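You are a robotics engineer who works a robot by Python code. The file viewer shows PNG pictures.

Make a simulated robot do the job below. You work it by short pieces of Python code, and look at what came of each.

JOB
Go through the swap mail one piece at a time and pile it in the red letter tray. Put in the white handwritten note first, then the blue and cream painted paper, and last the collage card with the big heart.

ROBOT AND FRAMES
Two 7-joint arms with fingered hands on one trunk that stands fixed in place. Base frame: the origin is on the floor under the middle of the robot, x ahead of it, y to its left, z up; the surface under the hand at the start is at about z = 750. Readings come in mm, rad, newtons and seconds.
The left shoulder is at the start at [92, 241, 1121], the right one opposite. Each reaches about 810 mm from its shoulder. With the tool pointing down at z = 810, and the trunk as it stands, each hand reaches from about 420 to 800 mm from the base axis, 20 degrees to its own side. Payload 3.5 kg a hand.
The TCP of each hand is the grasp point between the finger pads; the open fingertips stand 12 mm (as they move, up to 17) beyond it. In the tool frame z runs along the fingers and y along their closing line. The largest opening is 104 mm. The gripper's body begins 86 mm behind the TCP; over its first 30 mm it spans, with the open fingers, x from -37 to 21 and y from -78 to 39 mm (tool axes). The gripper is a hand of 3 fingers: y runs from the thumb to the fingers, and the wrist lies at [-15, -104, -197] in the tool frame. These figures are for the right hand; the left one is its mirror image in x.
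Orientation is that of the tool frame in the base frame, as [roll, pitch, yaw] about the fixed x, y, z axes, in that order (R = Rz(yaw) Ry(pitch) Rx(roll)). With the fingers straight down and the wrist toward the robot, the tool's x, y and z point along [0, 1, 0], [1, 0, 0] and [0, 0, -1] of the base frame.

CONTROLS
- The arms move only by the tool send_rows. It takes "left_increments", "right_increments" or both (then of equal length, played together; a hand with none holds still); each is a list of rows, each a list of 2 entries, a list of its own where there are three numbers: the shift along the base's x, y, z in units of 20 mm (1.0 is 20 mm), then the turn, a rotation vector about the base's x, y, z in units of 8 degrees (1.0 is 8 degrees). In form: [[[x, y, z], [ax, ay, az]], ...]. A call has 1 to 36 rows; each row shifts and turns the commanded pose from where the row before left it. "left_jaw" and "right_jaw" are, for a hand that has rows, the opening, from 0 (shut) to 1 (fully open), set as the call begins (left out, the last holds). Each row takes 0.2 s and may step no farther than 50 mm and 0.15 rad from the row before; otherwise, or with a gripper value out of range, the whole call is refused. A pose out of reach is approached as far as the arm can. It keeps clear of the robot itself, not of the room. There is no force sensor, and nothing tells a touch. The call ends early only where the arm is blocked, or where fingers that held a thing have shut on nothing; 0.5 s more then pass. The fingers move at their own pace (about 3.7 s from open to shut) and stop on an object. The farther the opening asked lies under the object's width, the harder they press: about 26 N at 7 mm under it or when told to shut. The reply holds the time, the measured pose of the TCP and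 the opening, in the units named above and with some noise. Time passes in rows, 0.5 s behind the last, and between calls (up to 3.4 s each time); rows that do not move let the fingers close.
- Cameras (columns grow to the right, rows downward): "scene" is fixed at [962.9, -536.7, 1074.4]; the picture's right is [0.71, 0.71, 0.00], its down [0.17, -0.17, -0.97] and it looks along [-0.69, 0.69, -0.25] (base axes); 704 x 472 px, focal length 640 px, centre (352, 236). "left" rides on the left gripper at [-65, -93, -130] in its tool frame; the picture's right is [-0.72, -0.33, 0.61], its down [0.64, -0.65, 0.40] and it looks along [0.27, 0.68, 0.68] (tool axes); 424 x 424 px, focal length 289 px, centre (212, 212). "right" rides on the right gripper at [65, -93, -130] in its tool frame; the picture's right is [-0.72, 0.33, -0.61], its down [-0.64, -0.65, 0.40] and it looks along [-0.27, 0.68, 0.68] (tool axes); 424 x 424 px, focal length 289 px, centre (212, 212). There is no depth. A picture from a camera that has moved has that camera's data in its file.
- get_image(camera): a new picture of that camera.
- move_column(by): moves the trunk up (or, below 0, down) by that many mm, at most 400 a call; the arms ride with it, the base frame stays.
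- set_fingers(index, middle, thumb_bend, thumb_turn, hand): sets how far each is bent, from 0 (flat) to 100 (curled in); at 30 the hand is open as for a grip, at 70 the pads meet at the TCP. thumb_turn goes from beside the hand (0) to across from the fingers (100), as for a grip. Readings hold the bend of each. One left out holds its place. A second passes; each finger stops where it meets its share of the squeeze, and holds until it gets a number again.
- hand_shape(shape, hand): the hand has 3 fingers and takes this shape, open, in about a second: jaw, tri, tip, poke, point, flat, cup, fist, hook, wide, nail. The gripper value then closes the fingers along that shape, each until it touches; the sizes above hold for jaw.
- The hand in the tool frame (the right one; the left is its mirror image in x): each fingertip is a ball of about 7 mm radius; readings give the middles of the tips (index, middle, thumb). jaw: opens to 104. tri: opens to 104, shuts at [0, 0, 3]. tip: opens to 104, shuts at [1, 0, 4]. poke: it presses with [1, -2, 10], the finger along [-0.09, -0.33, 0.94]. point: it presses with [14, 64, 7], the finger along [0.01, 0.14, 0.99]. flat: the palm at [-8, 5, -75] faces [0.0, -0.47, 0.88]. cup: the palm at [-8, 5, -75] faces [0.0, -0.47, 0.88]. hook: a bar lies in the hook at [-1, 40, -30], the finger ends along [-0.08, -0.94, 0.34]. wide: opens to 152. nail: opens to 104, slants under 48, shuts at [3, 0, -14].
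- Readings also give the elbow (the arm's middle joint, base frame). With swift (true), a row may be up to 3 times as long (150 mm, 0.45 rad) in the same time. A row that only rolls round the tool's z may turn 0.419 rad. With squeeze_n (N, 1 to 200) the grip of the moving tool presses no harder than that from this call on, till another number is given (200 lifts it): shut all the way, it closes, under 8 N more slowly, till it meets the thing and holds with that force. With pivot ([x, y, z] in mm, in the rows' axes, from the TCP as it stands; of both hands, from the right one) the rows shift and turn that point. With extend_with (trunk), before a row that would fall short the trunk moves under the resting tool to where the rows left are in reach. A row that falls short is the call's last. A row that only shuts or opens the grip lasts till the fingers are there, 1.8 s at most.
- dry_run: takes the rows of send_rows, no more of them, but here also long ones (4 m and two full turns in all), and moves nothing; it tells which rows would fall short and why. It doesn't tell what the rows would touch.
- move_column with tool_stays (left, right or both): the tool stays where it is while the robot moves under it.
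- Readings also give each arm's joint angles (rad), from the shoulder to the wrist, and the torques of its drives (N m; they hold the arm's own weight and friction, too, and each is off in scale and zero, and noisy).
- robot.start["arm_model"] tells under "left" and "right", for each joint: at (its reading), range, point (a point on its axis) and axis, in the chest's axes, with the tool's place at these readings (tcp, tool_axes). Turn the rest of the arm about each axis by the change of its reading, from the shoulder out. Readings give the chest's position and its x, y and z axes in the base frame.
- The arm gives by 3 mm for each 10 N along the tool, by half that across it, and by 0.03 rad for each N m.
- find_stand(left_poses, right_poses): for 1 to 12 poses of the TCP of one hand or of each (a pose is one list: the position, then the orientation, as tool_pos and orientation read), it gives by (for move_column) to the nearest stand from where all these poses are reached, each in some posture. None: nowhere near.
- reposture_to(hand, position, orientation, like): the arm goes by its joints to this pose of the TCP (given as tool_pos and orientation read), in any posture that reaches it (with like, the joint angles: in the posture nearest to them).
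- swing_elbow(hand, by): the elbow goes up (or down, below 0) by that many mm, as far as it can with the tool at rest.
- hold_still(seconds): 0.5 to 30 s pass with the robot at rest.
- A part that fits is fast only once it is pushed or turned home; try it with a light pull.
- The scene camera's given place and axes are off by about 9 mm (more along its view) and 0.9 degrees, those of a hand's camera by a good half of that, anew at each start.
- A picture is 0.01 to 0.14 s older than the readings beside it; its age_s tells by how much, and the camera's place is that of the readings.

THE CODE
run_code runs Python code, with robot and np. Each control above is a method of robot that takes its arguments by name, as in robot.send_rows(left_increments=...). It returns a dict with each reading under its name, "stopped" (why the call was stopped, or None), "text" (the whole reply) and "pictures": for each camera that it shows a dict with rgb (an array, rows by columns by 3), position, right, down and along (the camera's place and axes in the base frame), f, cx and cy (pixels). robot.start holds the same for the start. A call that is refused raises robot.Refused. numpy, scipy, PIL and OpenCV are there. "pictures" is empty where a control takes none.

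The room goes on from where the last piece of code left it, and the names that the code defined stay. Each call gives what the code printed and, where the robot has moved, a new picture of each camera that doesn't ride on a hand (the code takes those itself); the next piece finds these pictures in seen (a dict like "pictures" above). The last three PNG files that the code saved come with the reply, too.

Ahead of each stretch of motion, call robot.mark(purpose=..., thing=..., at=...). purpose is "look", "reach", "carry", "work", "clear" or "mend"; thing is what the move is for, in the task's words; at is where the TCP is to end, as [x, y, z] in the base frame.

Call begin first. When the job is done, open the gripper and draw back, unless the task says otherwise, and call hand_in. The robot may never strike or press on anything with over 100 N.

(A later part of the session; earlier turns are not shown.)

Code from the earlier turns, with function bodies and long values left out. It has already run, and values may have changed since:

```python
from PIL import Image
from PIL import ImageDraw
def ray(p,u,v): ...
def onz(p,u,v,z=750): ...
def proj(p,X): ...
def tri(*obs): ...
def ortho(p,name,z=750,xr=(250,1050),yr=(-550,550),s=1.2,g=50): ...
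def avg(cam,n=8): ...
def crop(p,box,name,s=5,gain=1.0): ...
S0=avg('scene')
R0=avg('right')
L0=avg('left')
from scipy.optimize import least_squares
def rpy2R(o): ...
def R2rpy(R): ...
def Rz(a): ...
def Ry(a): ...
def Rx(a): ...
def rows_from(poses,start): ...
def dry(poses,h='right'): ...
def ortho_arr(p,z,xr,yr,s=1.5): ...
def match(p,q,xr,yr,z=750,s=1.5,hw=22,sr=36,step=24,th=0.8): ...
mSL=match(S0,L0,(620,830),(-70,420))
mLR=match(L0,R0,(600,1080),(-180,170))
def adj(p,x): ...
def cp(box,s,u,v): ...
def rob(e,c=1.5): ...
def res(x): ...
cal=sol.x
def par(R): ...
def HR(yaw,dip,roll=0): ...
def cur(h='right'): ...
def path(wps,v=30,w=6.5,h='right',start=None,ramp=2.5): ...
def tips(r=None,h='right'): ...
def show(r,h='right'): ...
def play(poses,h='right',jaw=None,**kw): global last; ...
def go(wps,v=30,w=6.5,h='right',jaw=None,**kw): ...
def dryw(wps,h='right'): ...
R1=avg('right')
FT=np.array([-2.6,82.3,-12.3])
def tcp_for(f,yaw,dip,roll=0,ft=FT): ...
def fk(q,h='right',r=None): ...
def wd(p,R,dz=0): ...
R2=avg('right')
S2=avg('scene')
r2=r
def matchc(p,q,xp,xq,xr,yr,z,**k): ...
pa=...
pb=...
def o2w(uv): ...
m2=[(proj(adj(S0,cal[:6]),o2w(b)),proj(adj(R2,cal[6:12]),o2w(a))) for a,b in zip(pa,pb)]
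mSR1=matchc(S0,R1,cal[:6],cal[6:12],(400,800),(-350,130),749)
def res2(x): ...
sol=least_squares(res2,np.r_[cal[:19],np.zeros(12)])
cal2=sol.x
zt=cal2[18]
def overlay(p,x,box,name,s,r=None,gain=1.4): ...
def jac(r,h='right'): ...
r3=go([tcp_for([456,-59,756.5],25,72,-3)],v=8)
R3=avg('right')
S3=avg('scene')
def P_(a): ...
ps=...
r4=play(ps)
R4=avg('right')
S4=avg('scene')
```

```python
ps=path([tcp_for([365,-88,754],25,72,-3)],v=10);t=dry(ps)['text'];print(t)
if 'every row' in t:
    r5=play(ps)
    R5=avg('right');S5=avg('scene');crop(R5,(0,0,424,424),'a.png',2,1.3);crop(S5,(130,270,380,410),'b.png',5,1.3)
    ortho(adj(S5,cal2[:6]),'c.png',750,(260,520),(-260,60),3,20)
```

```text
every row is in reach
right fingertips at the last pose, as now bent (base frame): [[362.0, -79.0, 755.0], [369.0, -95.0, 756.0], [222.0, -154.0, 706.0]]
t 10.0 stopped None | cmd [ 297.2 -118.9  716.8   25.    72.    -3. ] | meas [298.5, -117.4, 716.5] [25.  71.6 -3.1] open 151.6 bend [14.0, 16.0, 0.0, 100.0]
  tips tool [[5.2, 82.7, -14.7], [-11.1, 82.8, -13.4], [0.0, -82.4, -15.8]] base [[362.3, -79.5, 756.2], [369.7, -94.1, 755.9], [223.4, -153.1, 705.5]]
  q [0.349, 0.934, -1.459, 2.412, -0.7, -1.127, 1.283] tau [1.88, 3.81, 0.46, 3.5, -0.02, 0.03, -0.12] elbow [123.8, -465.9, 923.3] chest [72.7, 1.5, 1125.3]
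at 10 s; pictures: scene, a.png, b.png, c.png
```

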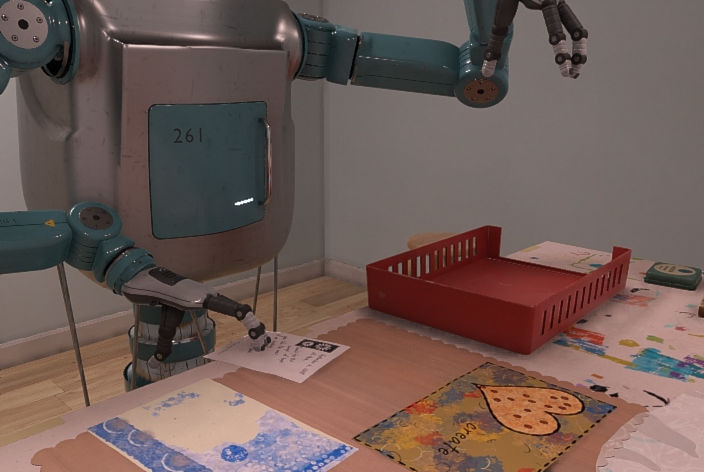

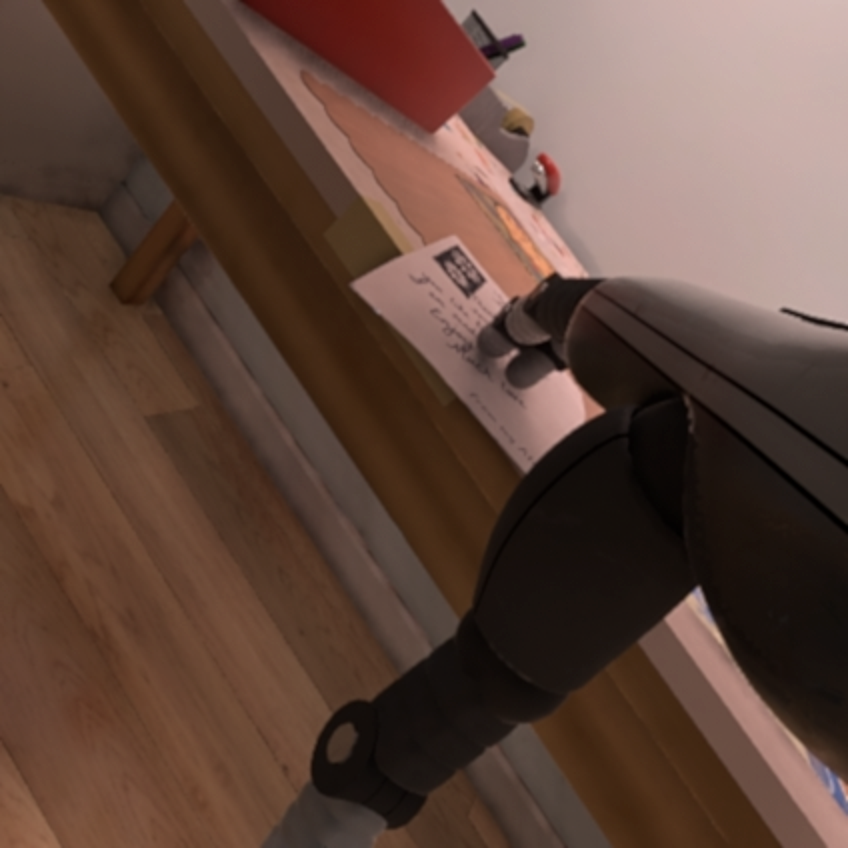

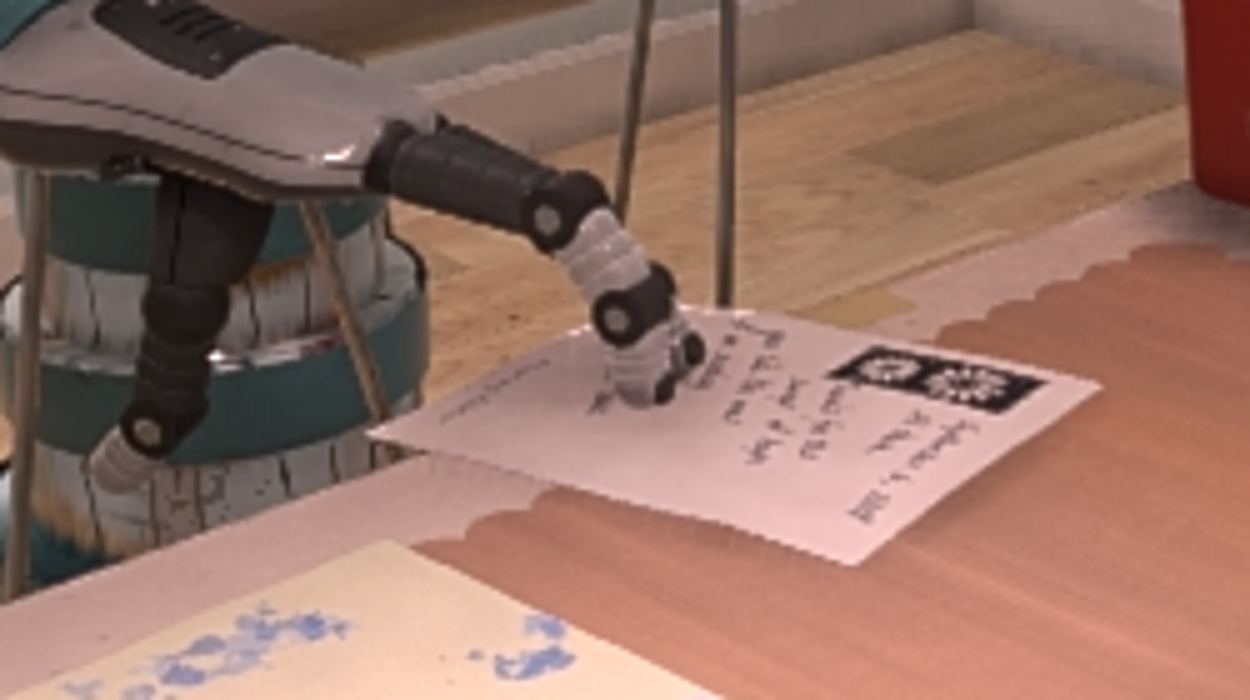

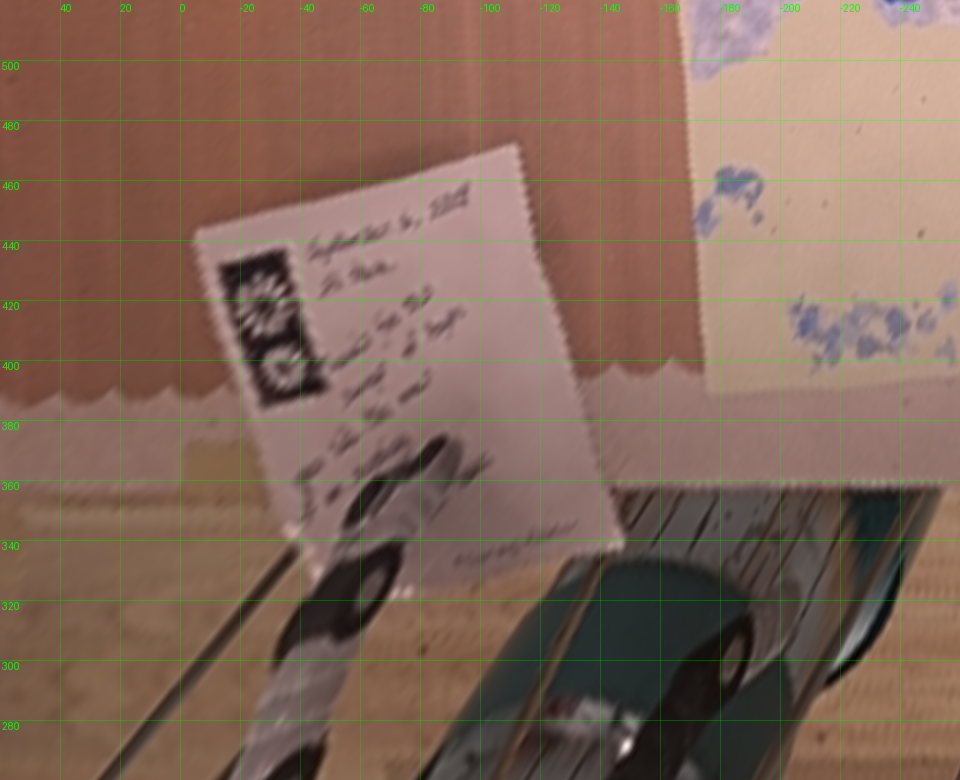

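```python
G1=[339,-88,757,25,25,0]
robot.mark(purpose='reach',thing='white handwritten note',at=G1[:3])
ps=[P_(tcp_for(f,25,d,ro)) for f,d,ro in [([365,-88,758],71.5,-3),([365,-88,764],69,-3),([367,-87,772],64,-2.5),([370,-86,780],58,-2),([372,-85,785],55,-2)]]
ps2=path([G1],v=14,w=5.5,start=np.r_[ps[-1][0],25,55,-2])
t=dry(ps+ps2)['text'];print(t,len(ps2))
if 'every row' in t:
    r6=play(ps)
    R6=avg('right');S6=avg('scene');crop(R6,(0,0,424,424),'a.png',2,1.5);crop(S6,(130,270,380,410),'b.png',5,1.3)
    ortho(adj(S6,cal2[:6]),'c.png',750,(260,520),(-260,60),3,20)
```

```text
every row is in reach
right fingertips at the last pose, as now bent (base frame): [[357.0, -72.0, 837.0], [364.0, -88.0, 837.0], [295.0, -108.0, 688.0]] 8
t 11.6 stopped None | cmd [ 317.  -110.   727.7   25.    55.    -2. ] | meas [319.2, -109.3, 728.5] [24.9 55.2 -2.3] open 151.8 bend [14.0, 16.0, 0.0, 100.0]
  tips tool [[6.2, 83.3, -14.4], [-11.1, 82.8, -13.4], [0.0, -82.4, -15.8]] base [[370.2, -76.1, 787.5], [377.6, -91.7, 787.1], [250.2, -142.9, 694.5]]
  q [0.262, 0.934, -1.44, 2.271, -1.164, -0.995, 1.59] tau [2.28, 3.34, 1.42, 4.67, -0.86, -0.01, -0.04] elbow [107.7, -463.9, 922.0] chest [72.8, 1.4, 1125.3]
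at 12 s; pictures: scene, a.png, b.png, c.png
```

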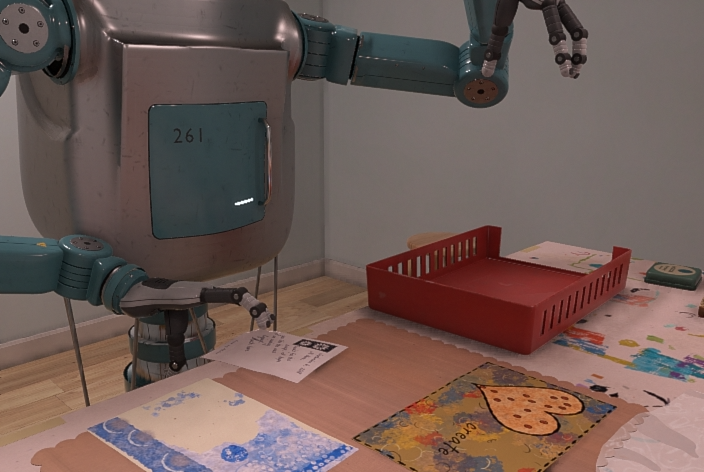

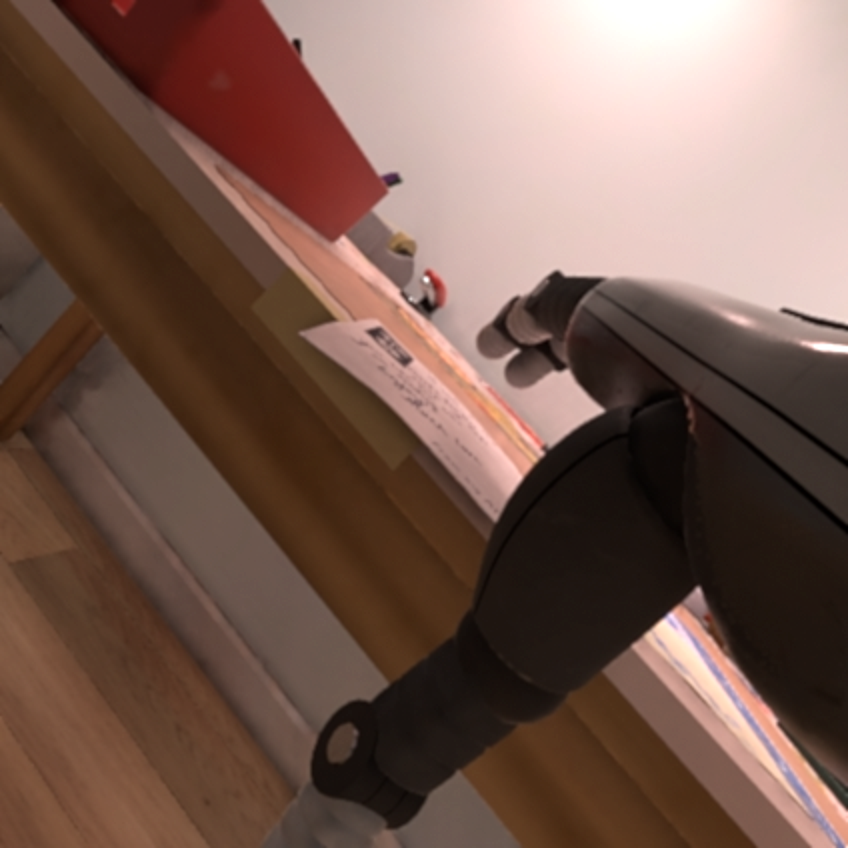

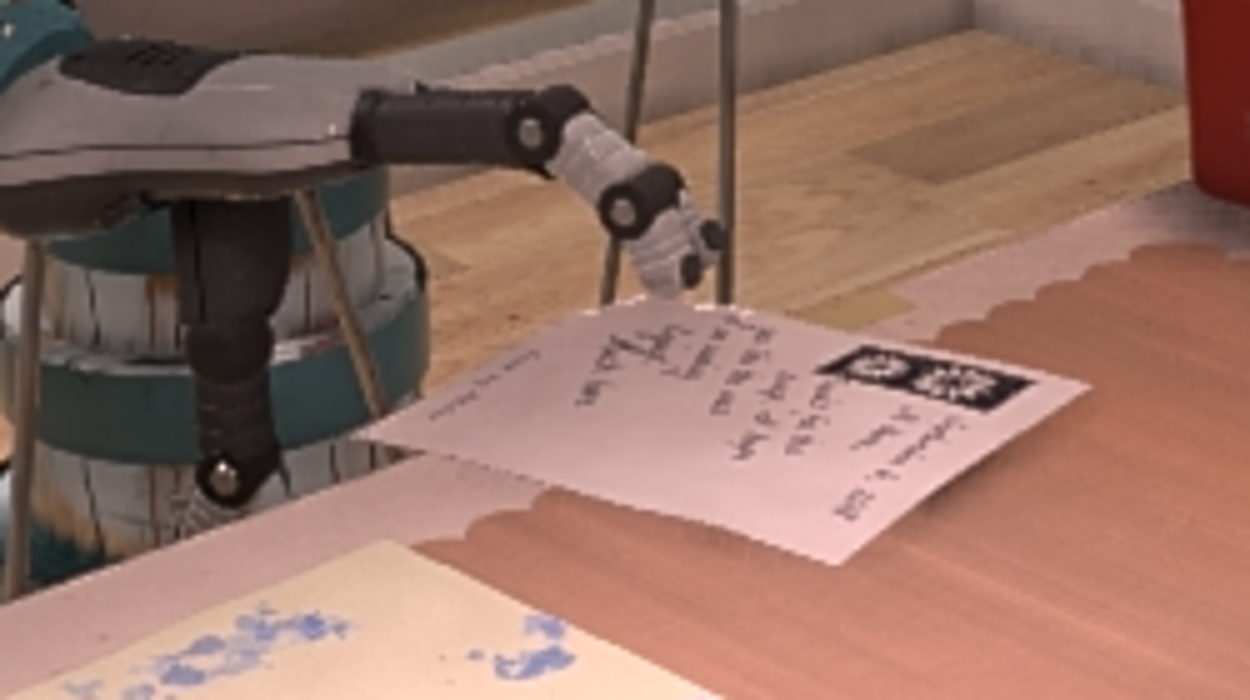

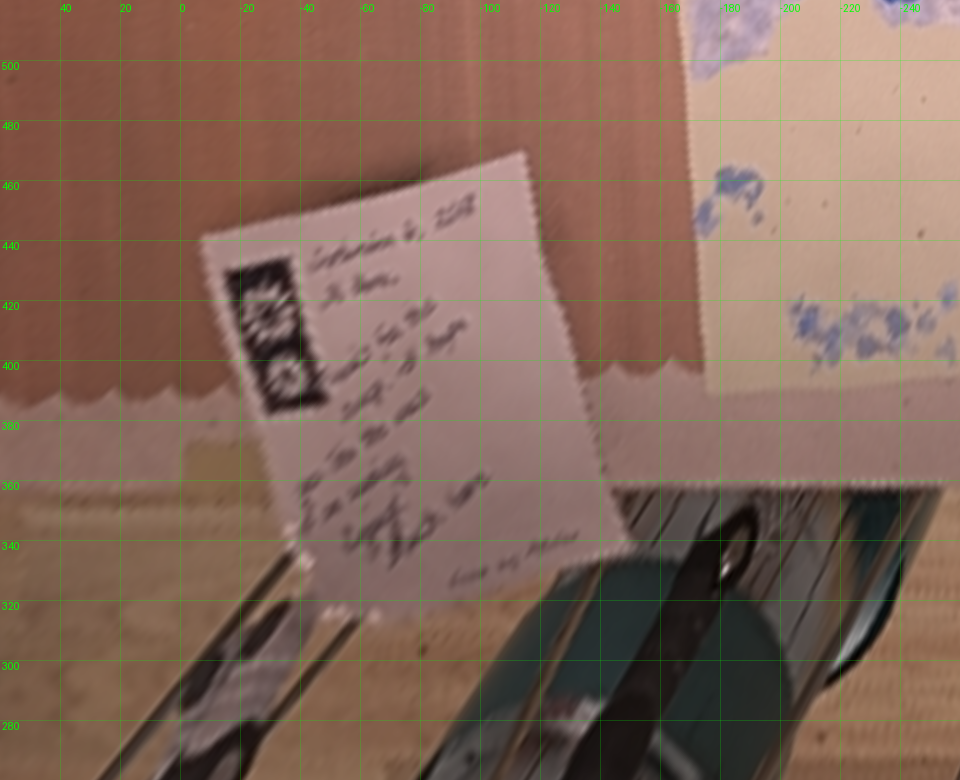

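```python
G1=[337,-88,756,25,25,0]
ps=path([G1],v=12,w=4)
r7=play(ps,jaw=0.2)
R7=avg('right');S7=avg('scene');crop(R7,(0,0,424,424),'a.png',2,1.8);crop(S7,(130,270,380,410),'b.png',5,1.3)
```

```text
t 14.0 stopped None | cmd [337. -88. 756.  25.  25.   0.] | meas [338.9, -88.0, 754.9] [25.  24.8 -0.3] open 34.8 bend [61.0, 59.0, 55.0, 100.0]
  tips tool [[5.5, 20.7, 2.8], [-11.4, 22.5, 4.4], [0.3, -25.8, 2.7]] base [[346.7, -78.2, 772.5], [355.9, -92.6, 773.5], [331.2, -91.4, 730.3]]
  q [0.279, 0.785, -1.499, 1.909, -1.885, -1.189, 2.155] tau [2.5, 2.52, 0.97, 4.41, -0.73, -0.4, -0.13] elbow [111.3, -432.1, 888.2] chest [72.8, 0.2, 1124.7]
at 14 s; pictures: scene, a.png, b.png
```

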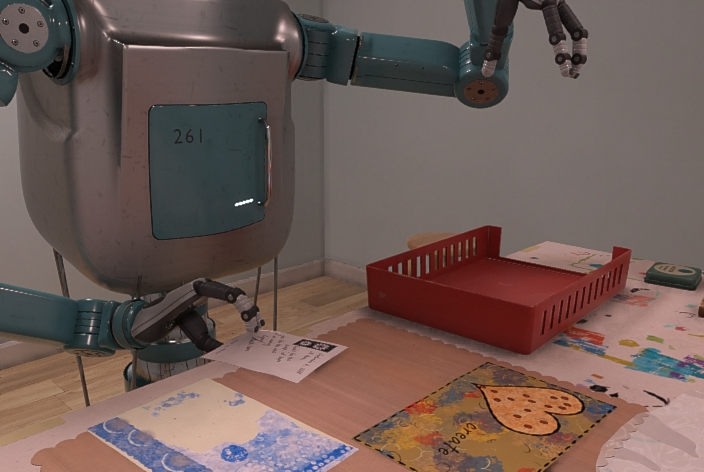

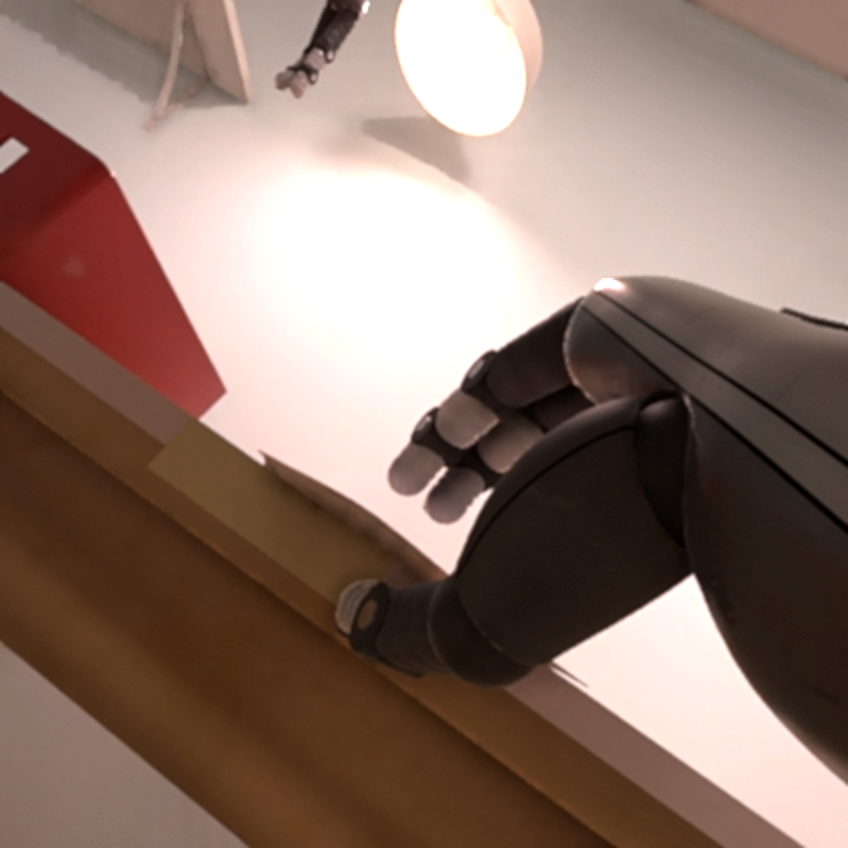

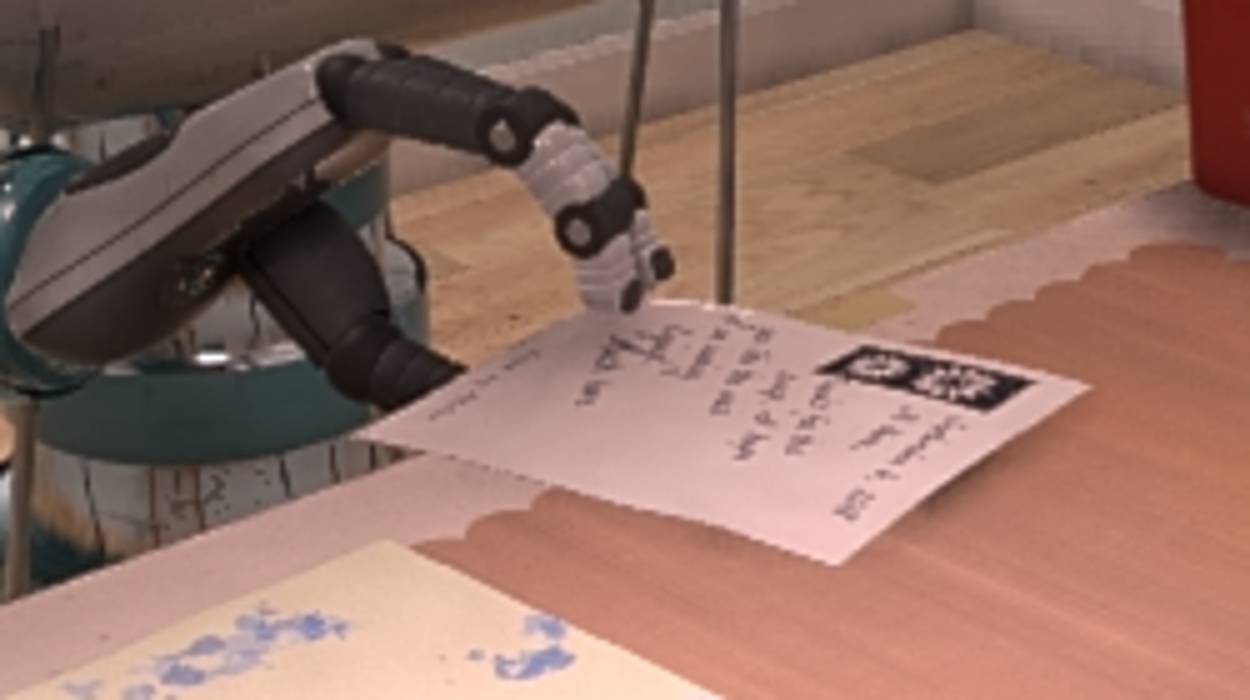

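```python
ps=[P_([337,-88,z,25,25,0]) for z in [757,758,759,759]]
r8=play(ps,jaw=0.0,squeeze_n=10)
R8=avg('right');S8=avg('scene');crop(R8,(0,0,424,424),'a.png',2,1.8);crop(S8,(130,270,380,410),'b.png',5,1.3)
print(r8['text'])
```

```text
t 15.4 stopped None | cmd [337. -88. 759.  25.  25.   0.] | meas [337.0, -88.4, 758.0] [25.  24.9 -0.2] open 0.7 bend [70.0, 70.0, 67.0, 100.0]
  tips tool [[5.7, 2.8, 3.4], [-11.4, 4.5, 3.3], [-1.0, -11.7, 2.3]] base [[338.4, -81.4, 759.1], [346.3, -96.6, 760.7], [334.9, -90.6, 746.4]]
  q [0.278, 0.792, -1.497, 1.92, -1.883, -1.187, 2.149] tau [2.9, 2.68, 0.97, 4.37, -0.81, -0.4, -0.07] elbow [109.3, -437.2, 887.0] chest [72.9, 0.2, 1124.7]
t: 15.4
left_tool_pos: [508.5, 252.1, 1083.4]
left_orientation: [-3.141, -0.001, 1.57]
left_opening: 103.7
left_shape: jaw
left_bend: [30.0, 30.0, 30.0, 97.0]
left_fingertips: [[-5.3, 58.3, 2.6], [10.8, 58.9, 4.3], [0.7, -59.0, 2.1]]
left_joint angles: [1.482, 0.78, -0.581, 2.051, 1.084, -2.012, 0.836]
left_joint torques: [11.39, 1.28, 4.24, 0.45, -0.22, 0.29, 0.09]
left_elbow: [316.8, 443.4, 1079.1]
right_tool_pos: [337.0, -88.4, 758.0]
right_orientation: [2.006, 0.004, 2.008]
right_opening: 0.7
right_shape: wide
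right_bend: [70.0, 70.0, 67.0, 100.0]
right_fingertips: [[5.7, 2.8, 3.4], [-11.4, 4.5, 3.3], [-1.0, -11.7, 2.3]]
right_joint angles: [0.278, 0.792, -1.497, 1.92, -1.883, -1.187, 2.149]
right_joint torques: [2.9, 2.68, 0.97, 4.37, -0.81, -0.4, -0.07]
right_elbow: [109.3, -437.2, 887.0]
right joints allow a turn about the tool's z of: [1.222, -1.396]
trunk travel left (down, up): [-219.0, 535.0]
chest position: [72.9, 0.2, 1124.7]
chest axes: [[0.9794, 0.0, -0.2018], [0.0, 1.0, 0.0], [0.2018, 0.0, 0.9794]]
at 16 s; pictures: scene, a.png, b.png
```

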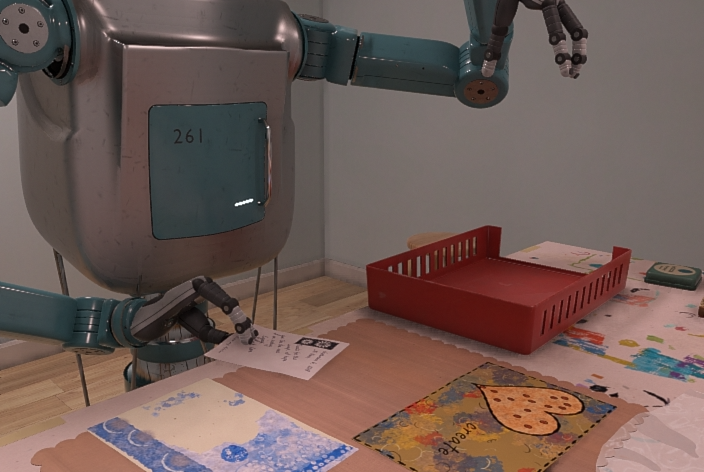

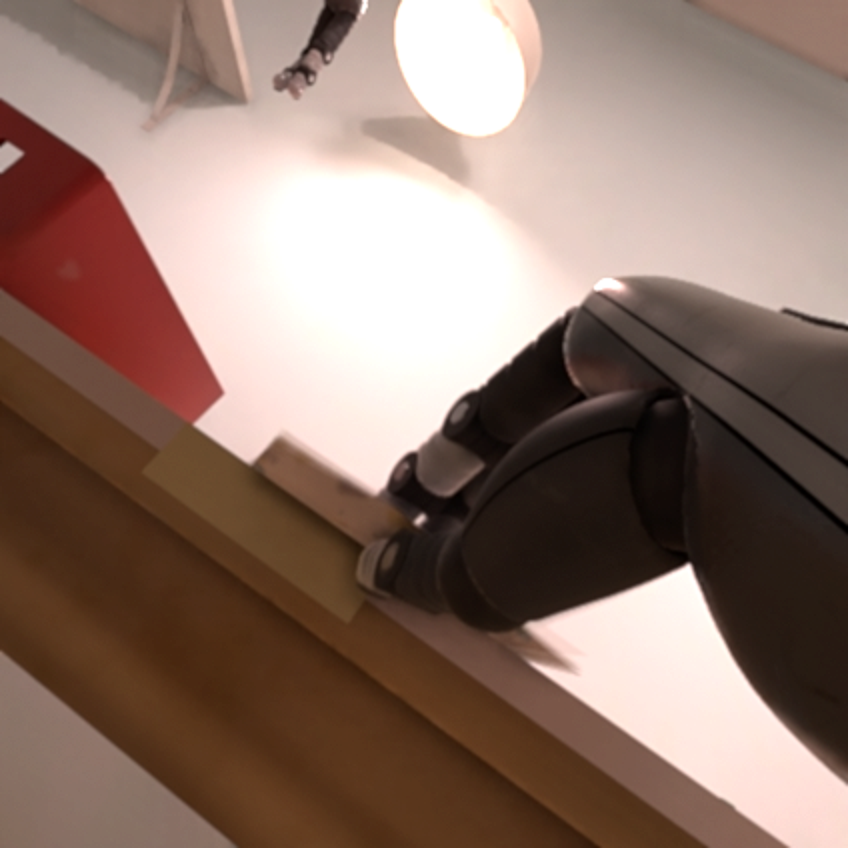

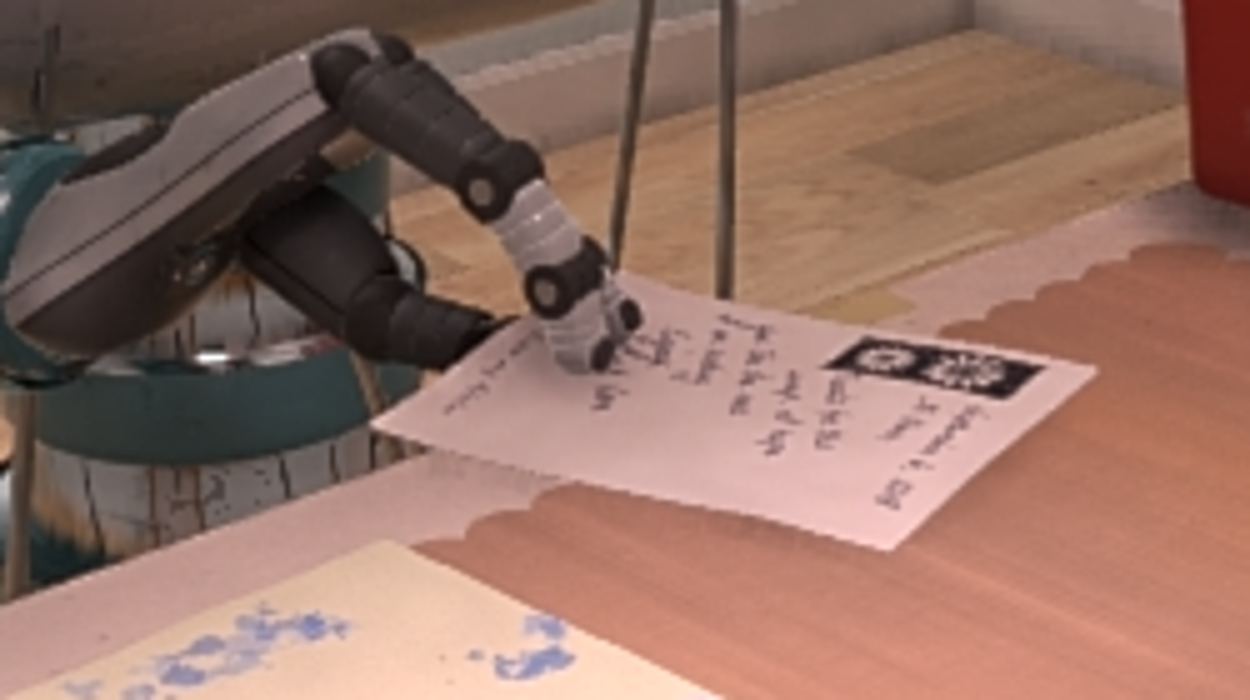

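```python
BODY=[([0,-10,3],8),([0,-30,-15],11),([0,-40,-50],13),([0,-35,-95],20),([-10,-70,-150],38),([-15,-104,-197],50),([65,-93,-130],22)]
TRc=np.array([[355,112],[614,121],[596,474],[337,465]],float)
def clear(ps,body=BODY):
    out=[]
    for p,R in ps:
        m=(1e9,)
        for i,(b,rad) in enumerate(body):
            X=p+R@np.array(b,float)
            d=np.hypot(max(356-X[0],0),max(X[2]-751,0))-rad;m=min(m,(round(d),i,'T'))
            for k in range(4):
                a,b2=TRc[k],TRc[(k+1)%4];t=np.clip((X[:2]-a)@(b2-a)/((b2-a)@(b2-a)),0,1)
                d=np.hypot(np.linalg.norm(X[:2]-a-t*(b2-a)),max(X[2]-815,0))-rad;m=min(m,(round(d),i,'W%d'%k))
        out.append(m)
    return out
ps=path([[342,-84,810,27,25],[410,-25,900,52,30]],v=24,w=5)
ps2=path([[455,120,915,78,35],[468,235,880,88,42],[468,250,830,88,50],[468,255,788,88,62]],start=[410,-25,900,52,30,0])
print(clear(ps+ps2));print([round(wd(*a)) for a in ps+ps2]);t=dry(ps+ps2)['text'];print(t,len(ps),len(ps2))
if 'every row' in t:
    robot.mark(purpose='carry',thing='white handwritten note',at=[468,255,788])
    r9=play(ps)
    R9=avg('right');S9=avg('scene');crop(R9,(0,0,424,424),'a.png',2,1.5);crop(S9,(220,150,470,330),'b.png',5,1.3)
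```

```text
[(13, 0, 'T'), (21, 0, 'T'), (40, 0, 'T'), (55, 1, 'T'), (70, 1, 'T'), (85, 1, 'T'), (99, 1, 'T'), (110, 1, 'T'), (117, 1, 'T'), (120, 1, 'T'), (122, 1, 'T'), (122, 5, 'T'), (115, 0, 'W0'), (99, 0, 'W0'), (87, 0, 'W0'), (78, 1, 'W0'), (72, 1, 'W0'), (72, 1, 'W0'), (74, 2, 'W0'), (75, 2, 'W0'), (56, 6, 'W0'), (37, 6, 'W0'), (26, 6, 'W0'), (23, 6, 'W0'), (22, 0, 'T')]
[371, 355, 333, 312, 294, 283, 278, 280, 285, 288, 293, 306, 327, 350, 374, 397, 420, 444, 469, 491, 506, 518, 527, 533, 535]
every row is in reach
right fingertips at the last pose, as now bent (base frame): [[462.0, 260.0, 785.0], [481.0, 261.0, 784.0], [468.0, 248.0, 779.0]] 10 15
t 18.7 stopped None | cmd [410. -25. 900.  52.  30.   0.] | meas [408.8, -24.5, 899.9] [52.2 30.2 -0.1] open 0.0 bend [70.0, 71.0, 70.0, 100.0]
  tips tool [[7.0, 1.6, 4.0], [-10.9, 2.9, 5.0], [0.1, -11.6, 3.6]] base [[405.9, -16.8, 899.3], [421.0, -26.6, 899.9], [407.1, -26.6, 888.1]]
  q [0.731, 0.958, -1.335, 2.306, -1.328, -0.454, 2.037] tau [6.91, 2.47, 3.98, 3.86, -0.45, -0.39, -0.09] elbow [195.6, -472.6, 954.7] chest [73.0, -0.6, 1125.8]
at 19 s; pictures: scene, a.png, b.png
```

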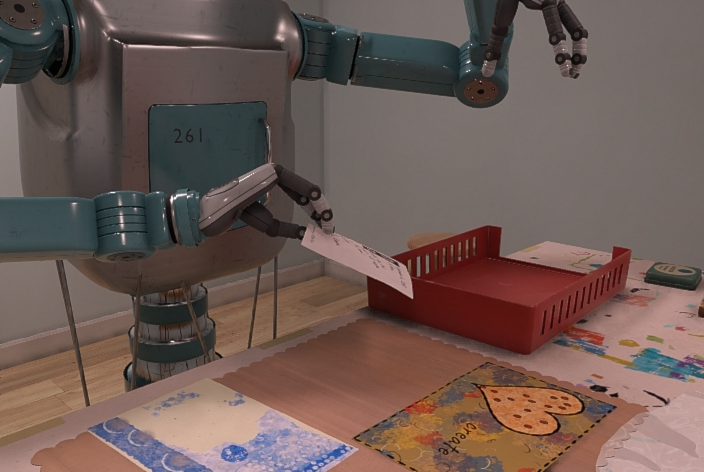

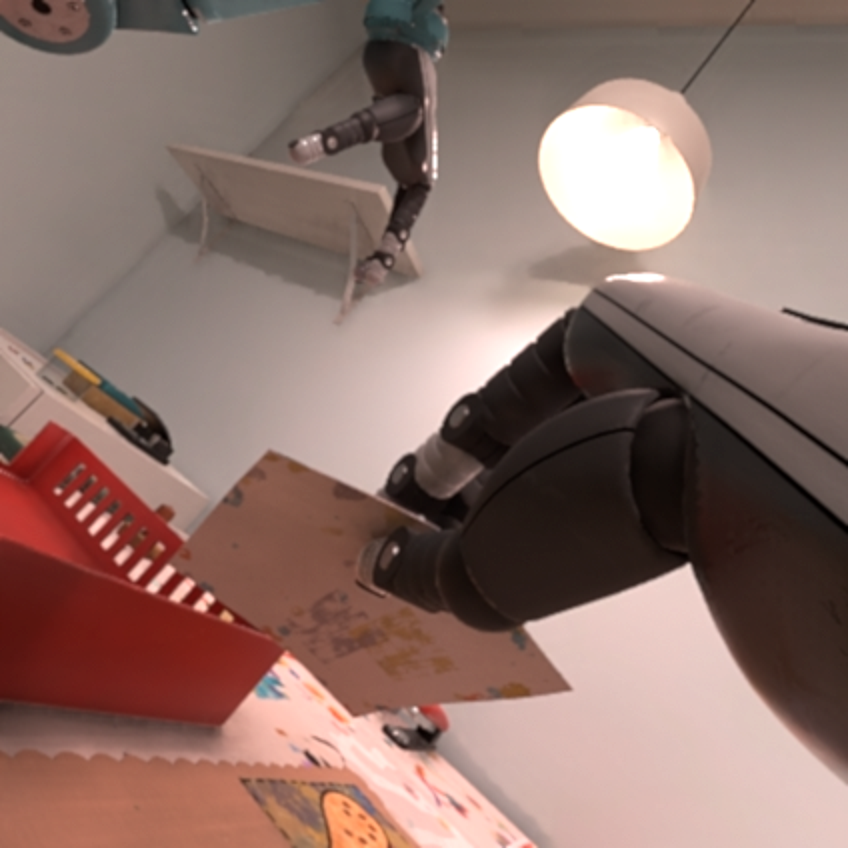

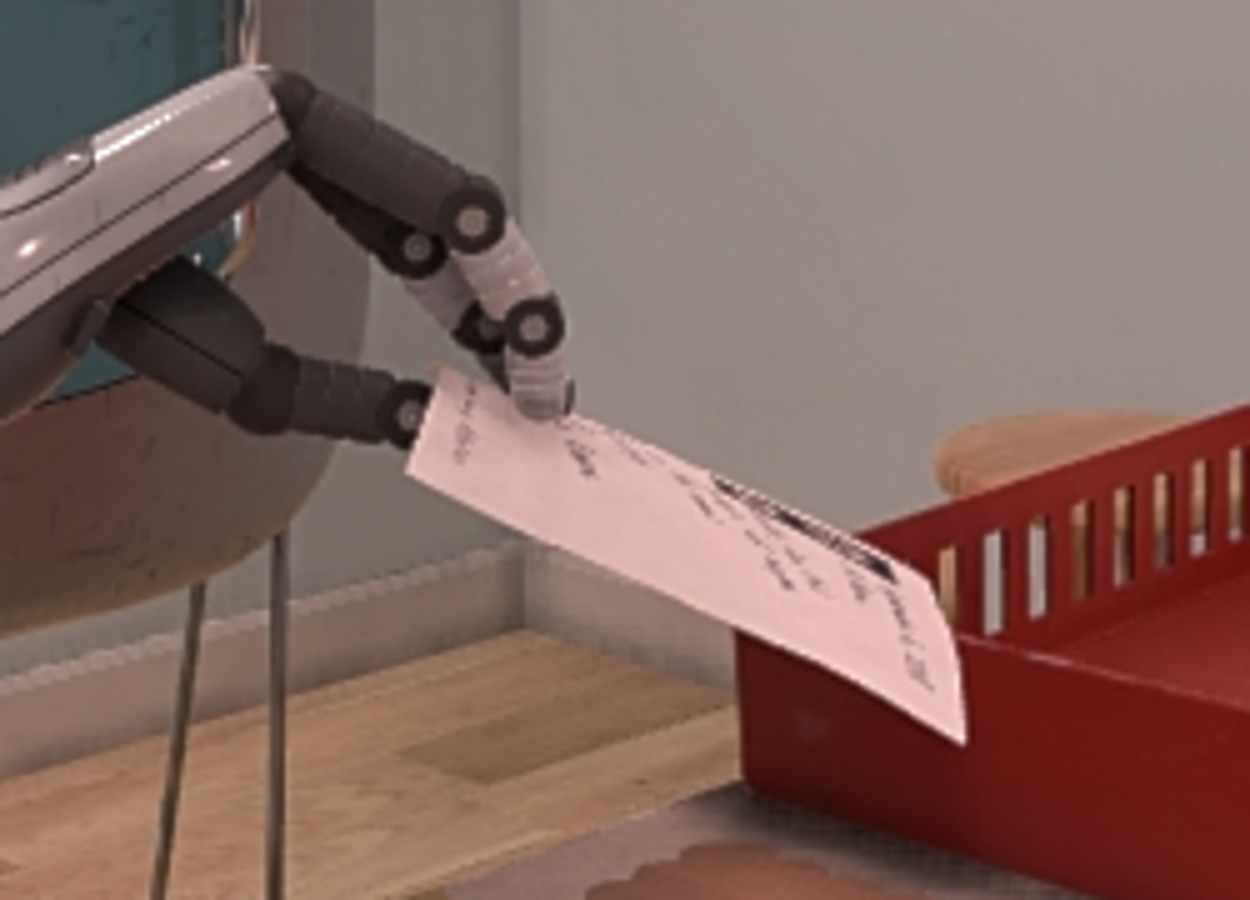

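```python
def totool(X,r): return (np.array(X)-r['right_tool_pos'])@rpy2R(r['right_orientation'])
sA,rA=adj(S9,cal2[:6]),adj(R9,cal2[6:12]);NC=[]
for (a,b) in [((965,744),(354,714)),((930,578),(168,562)),((406,472),(572,689)),((438,362),(270,450))]:
    X,e=tri((sA,*cp((220,150),5,*a)),(rA,b[0]/2,b[1]/2));NC.append(totool(X,r9));print(X,e,NC[-1].round(1))
NC=np.array(NC)
END1=[466,262,797,96,56]
ps=path([[450,120,912,80,32],[466,245,875,96,36],[466,266,835,96,43],END1],v=28,w=5)
print(clear(ps));print([round(wd(*a)) for a in ps])
for p,R in ps: print(p.round(),(p+NC[:2]@R.T).round().tolist())
t=dry(ps)['text'];print(t)
```

```text
[526.1  12.  830.1] [1.1, 1.1] [-70.2  -9.8 122.2]
[450.2  90.2 836.4] [0.0, 0.0] [ 37.7   3.6 132.2]
[438.8 -78.4 893.6] [0.2, 0.2] [-56.7 -17.7 -17.7]
[364.6  -2.7 894.5] [0.5, 0.5] [48.3 -9.5 -5.9]
[(121, 1, 'T'), (119, 5, 'T'), (118, 5, 'T'), (104, 0, 'W0'), (90, 0, 'W0'), (80, 1, 'W0'), (71, 1, 'W0'), (66, 1, 'W0'), (68, 1, 'W0'), (66, 2, 'W0'), (62, 6, 'W0'), (42, 6, 'W0'), (25, 6, 'W0'), (17, 6, 'W0'), (14, 6, 'W0'), (15, 6, 'W0'), (17, 6, 'W0')]
[292, 303, 321, 341, 365, 389, 414, 441, 469, 497, 522, 540, 551, 555, 557, 557, 557]
[412. -18. 902.] [[529.0, 21.0, 832.0], [451.0, 98.0, 839.0]]
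[418.  -2. 905.] [[532.0, 44.0, 835.0], [449.0, 116.0, 842.0]]
[425.  21. 908.] [[535.0, 77.0, 838.0], [447.0, 141.0, 844.0]]
[433.  45. 910.] [[537.0, 110.0, 840.0], [443.0, 166.0, 846.0]]
[440.  71. 912.] [[537.0, 144.0, 840.0], [440.0, 192.0, 846.0]]
[446.  98. 912.] [[537.0, 178.0, 840.0], [436.0, 218.0, 846.0]]
[451. 125. 912.] [[536.0, 211.0, 839.0], [432.0, 243.0, 845.0]]
[455. 152. 909.] [[534.0, 243.0, 835.0], [428.0, 268.0, 841.0]]
[459. 179. 904.] [[531.0, 274.0, 829.0], [424.0, 292.0, 835.0]]
[463. 205. 896.] [[529.0, 304.0, 820.0], [420.0, 315.0, 825.0]]
[465. 230. 885.] [[527.0, 330.0, 807.0], [418.0, 336.0, 812.0]]
[466. 251. 868.] [[526.0, 350.0, 787.0], [417.0, 354.0, 792.0]]
[466. 264. 844.] [[527.0, 357.0, 756.0], [418.0, 362.0, 760.0]]
[466. 266. 824.] [[528.0, 351.0, 729.0], [419.0, 356.0, 731.0]]
[466. 265. 808.] [[529.0, 342.0, 707.0], [420.0, 347.0, 708.0]]
[466. 263. 800.] [[529.0, 333.0, 695.0], [420.0, 339.0, 694.0]]
[466. 262. 797.] [[530.0, 329.0, 690.0], [420.0, 334.0, 689.0]]
every row is in reach
right fingertips at the last pose, as now bent (base frame): [[459.0, 266.0, 794.0], [477.0, 269.0, 794.0], [467.0, 256.0, 787.0]]
at 19 s; pictures: scene
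```

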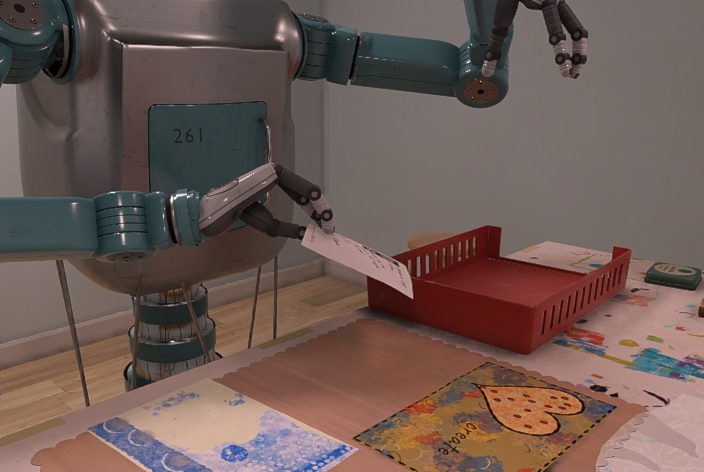

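```python
END1=[462,254,797,93,56]
ps=path([[450,120,912,80,32],[462,250,880,93,36],[462,274,842,93,41]],v=28,w=5)
ps+=path([[462,265,815,93,49],END1],v=11,w=4,start=[462,274,842,93,41,0],ramp=1.5)
print(clear(ps)[-10:]);t=dry(ps)['text'];print(t,len(ps))
if 'every row' in t:
    robot.mark(purpose='carry',thing='white handwritten note',at=END1[:3])
    r10=play(ps)
    R10=avg('right');S10=avg('scene');L10=avg('left');crop(R10,(0,0,424,424),'a.png',2,1.5);crop(S10,(340,170,640,370),'b.png',4,1.3);crop(L10,(0,0,424,424),'c.png',2,1.2)
```

```text
[(55, 6, 'W0'), (38, 6, 'W0'), (25, 6, 'W0'), (20, 6, 'W0'), (19, 6, 'W0'), (17, 6, 'W0'), (16, 6, 'W0'), (16, 6, 'W0'), (17, 6, 'W0'), (18, 6, 'W0')]
every row is in reach
right fingertips at the last pose, as now bent (base frame): [[455.0, 258.0, 794.0], [473.0, 261.0, 794.0], [463.0, 248.0, 787.0]] 21
t 24.5 stopped None | cmd [462. 254. 797.  93.  56.   0.] | meas [462.5, 254.9, 796.7] [93.  55.8 -0.3] open 0.0 bend [70.0, 71.0, 70.0, 100.0]
  tips tool [[7.0, 1.6, 4.0], [-10.9, 2.9, 5.0], [0.5, -11.3, 3.7]] base [[455.3, 258.1, 794.3], [473.1, 260.7, 794.2], [462.4, 247.6, 787.3]]
  q [1.299, -0.133, -1.637, 0.942, -0.59, 0.459, 1.623] tau [12.86, -3.45, 4.66, 1.62, 0.32, 0.09, -0.03] elbow [354.1, -174.7, 985.2] chest [72.8, -0.6, 1126.1]
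at 25 s; pictures: scene, a.png, b.png, c.png
```

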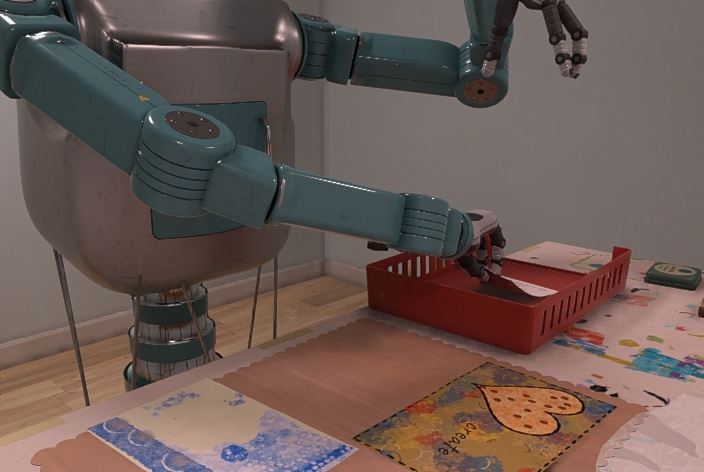

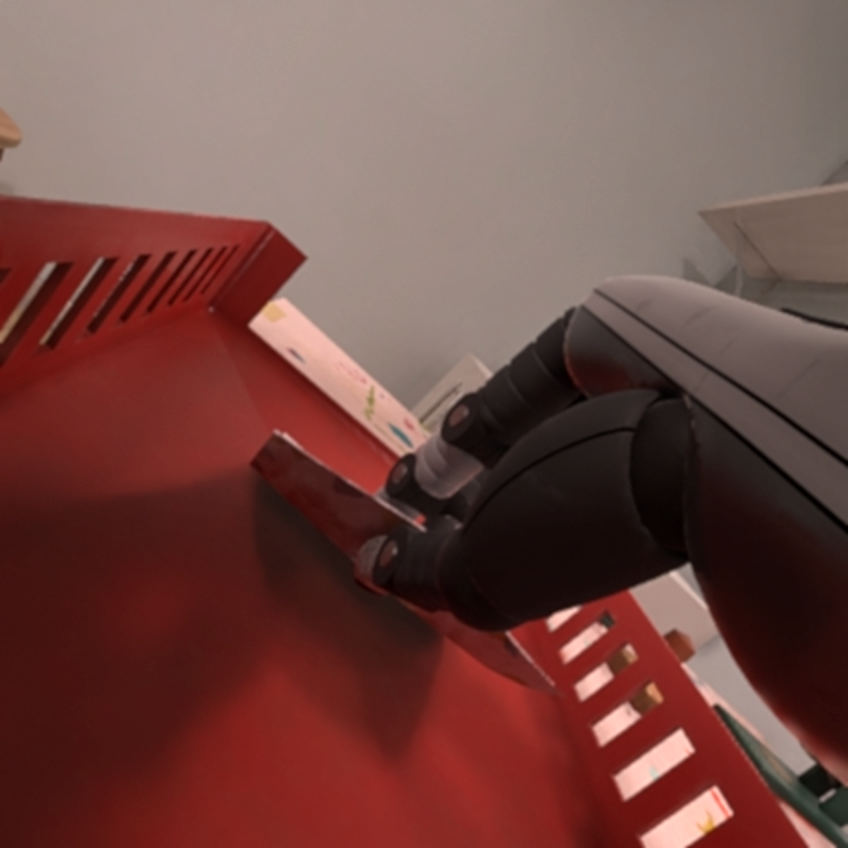

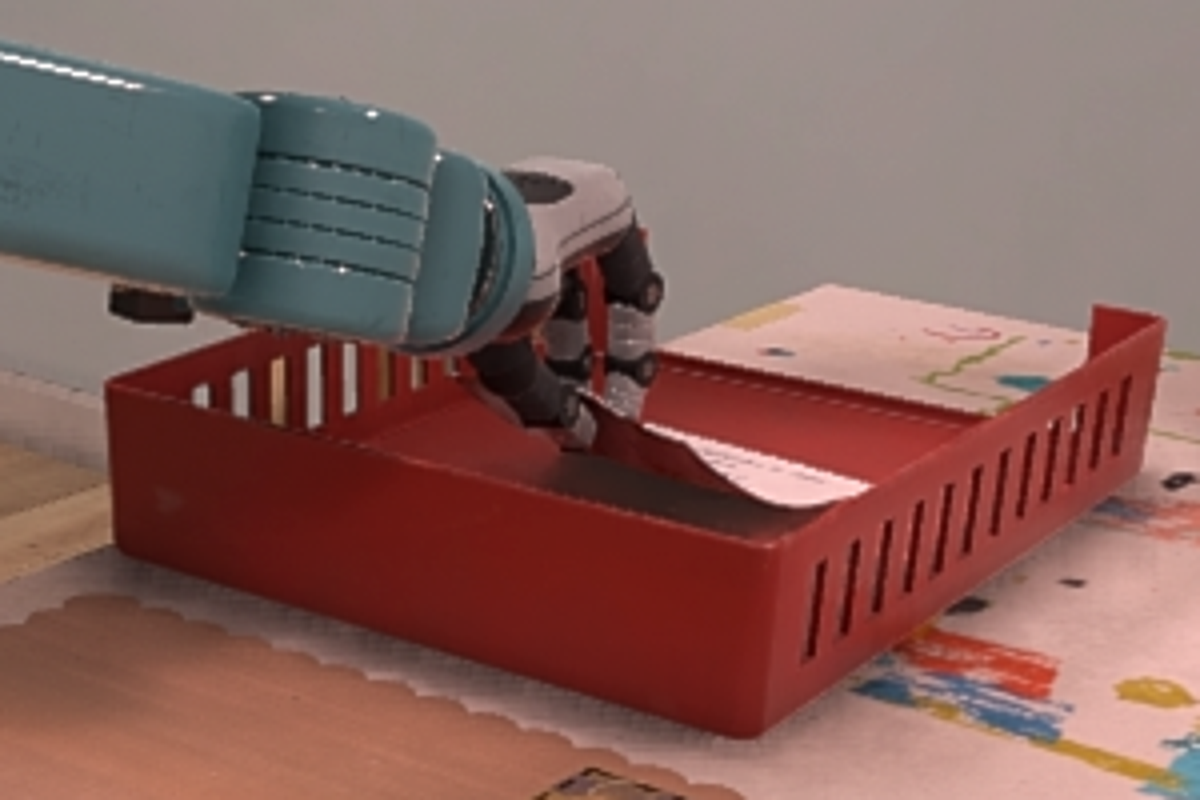

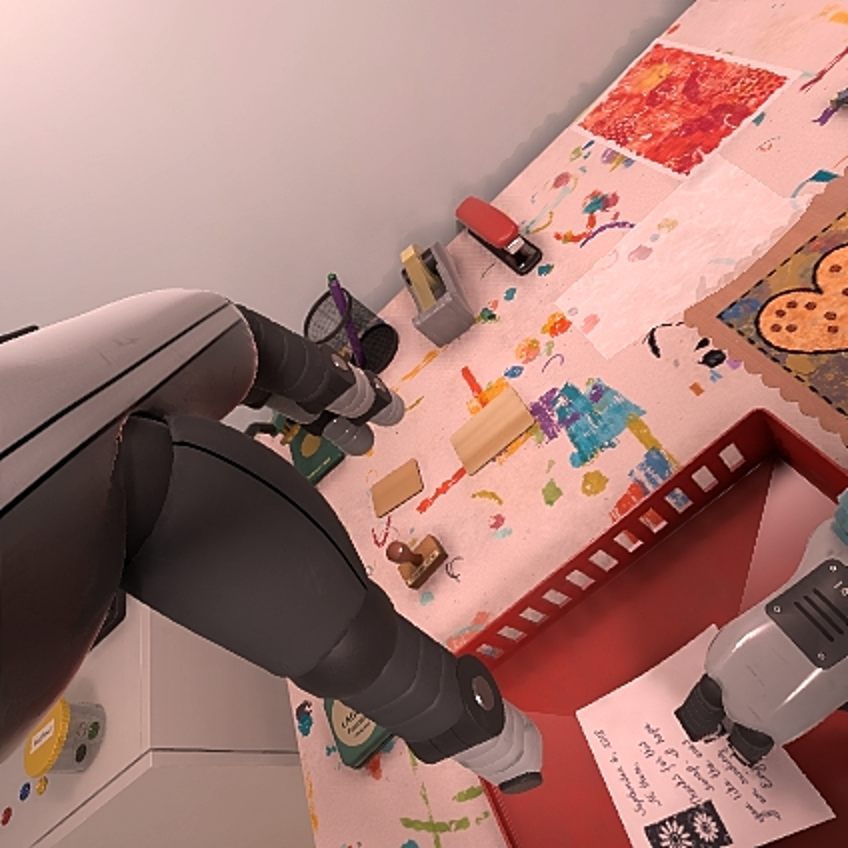

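```python
BODYo=[([0,-31,3],8),([0,-45,-15],11),([0,-48,-50],13)]+BODY[3:]
ps=[P_(END1+[0])]*2+path([[463,228,803,92,59],[463,215,835,90,62]],v=12,w=4)
print(clear(ps,BODYo))
robot.mark(purpose='clear',thing='white handwritten note',at=[463,215,835])
r11=play(ps,jaw=0.3)
R11=avg('right');S11=avg('scene');L11=avg('left');crop(R11,(0,0,424,424),'a.png',2,1.5);crop(L11,(0,0,424,424),'c.png',2,1.2)
```

```text
[(18, 0, 'T'), (18, 0, 'T'), (18, 0, 'T'), (20, 0, 'T'), (23, 0, 'T'), (29, 0, 'T'), (29, 2, 'W0'), (33, 2, 'W0'), (38, 2, 'W0'), (40, 2, 'W0')]
t 27.7 stopped None | cmd [463. 215. 835.  90.  62.  -0.] | meas [463.9, 215.9, 834.5] [90.2 61.7 -0.1] open 43.9 bend [53.0, 52.0, 53.0, 100.0]
  tips tool [[6.1, 30.2, 3.9], [-10.2, 29.8, 4.1], [-0.6, -30.8, 2.7]] base [[457.7, 244.3, 845.4], [474.0, 244.1, 845.0], [464.6, 190.1, 817.5]]
  q [1.571, 0.01, -1.859, 1.283, -0.571, 0.253, 1.925] tau [13.66, -1.08, 5.67, 0.35, 0.15, -0.2, -0.06] elbow [389.3, -217.9, 1051.1] chest [72.9, -0.6, 1126.1]
at 28 s; pictures: scene, a.png, c.png
```

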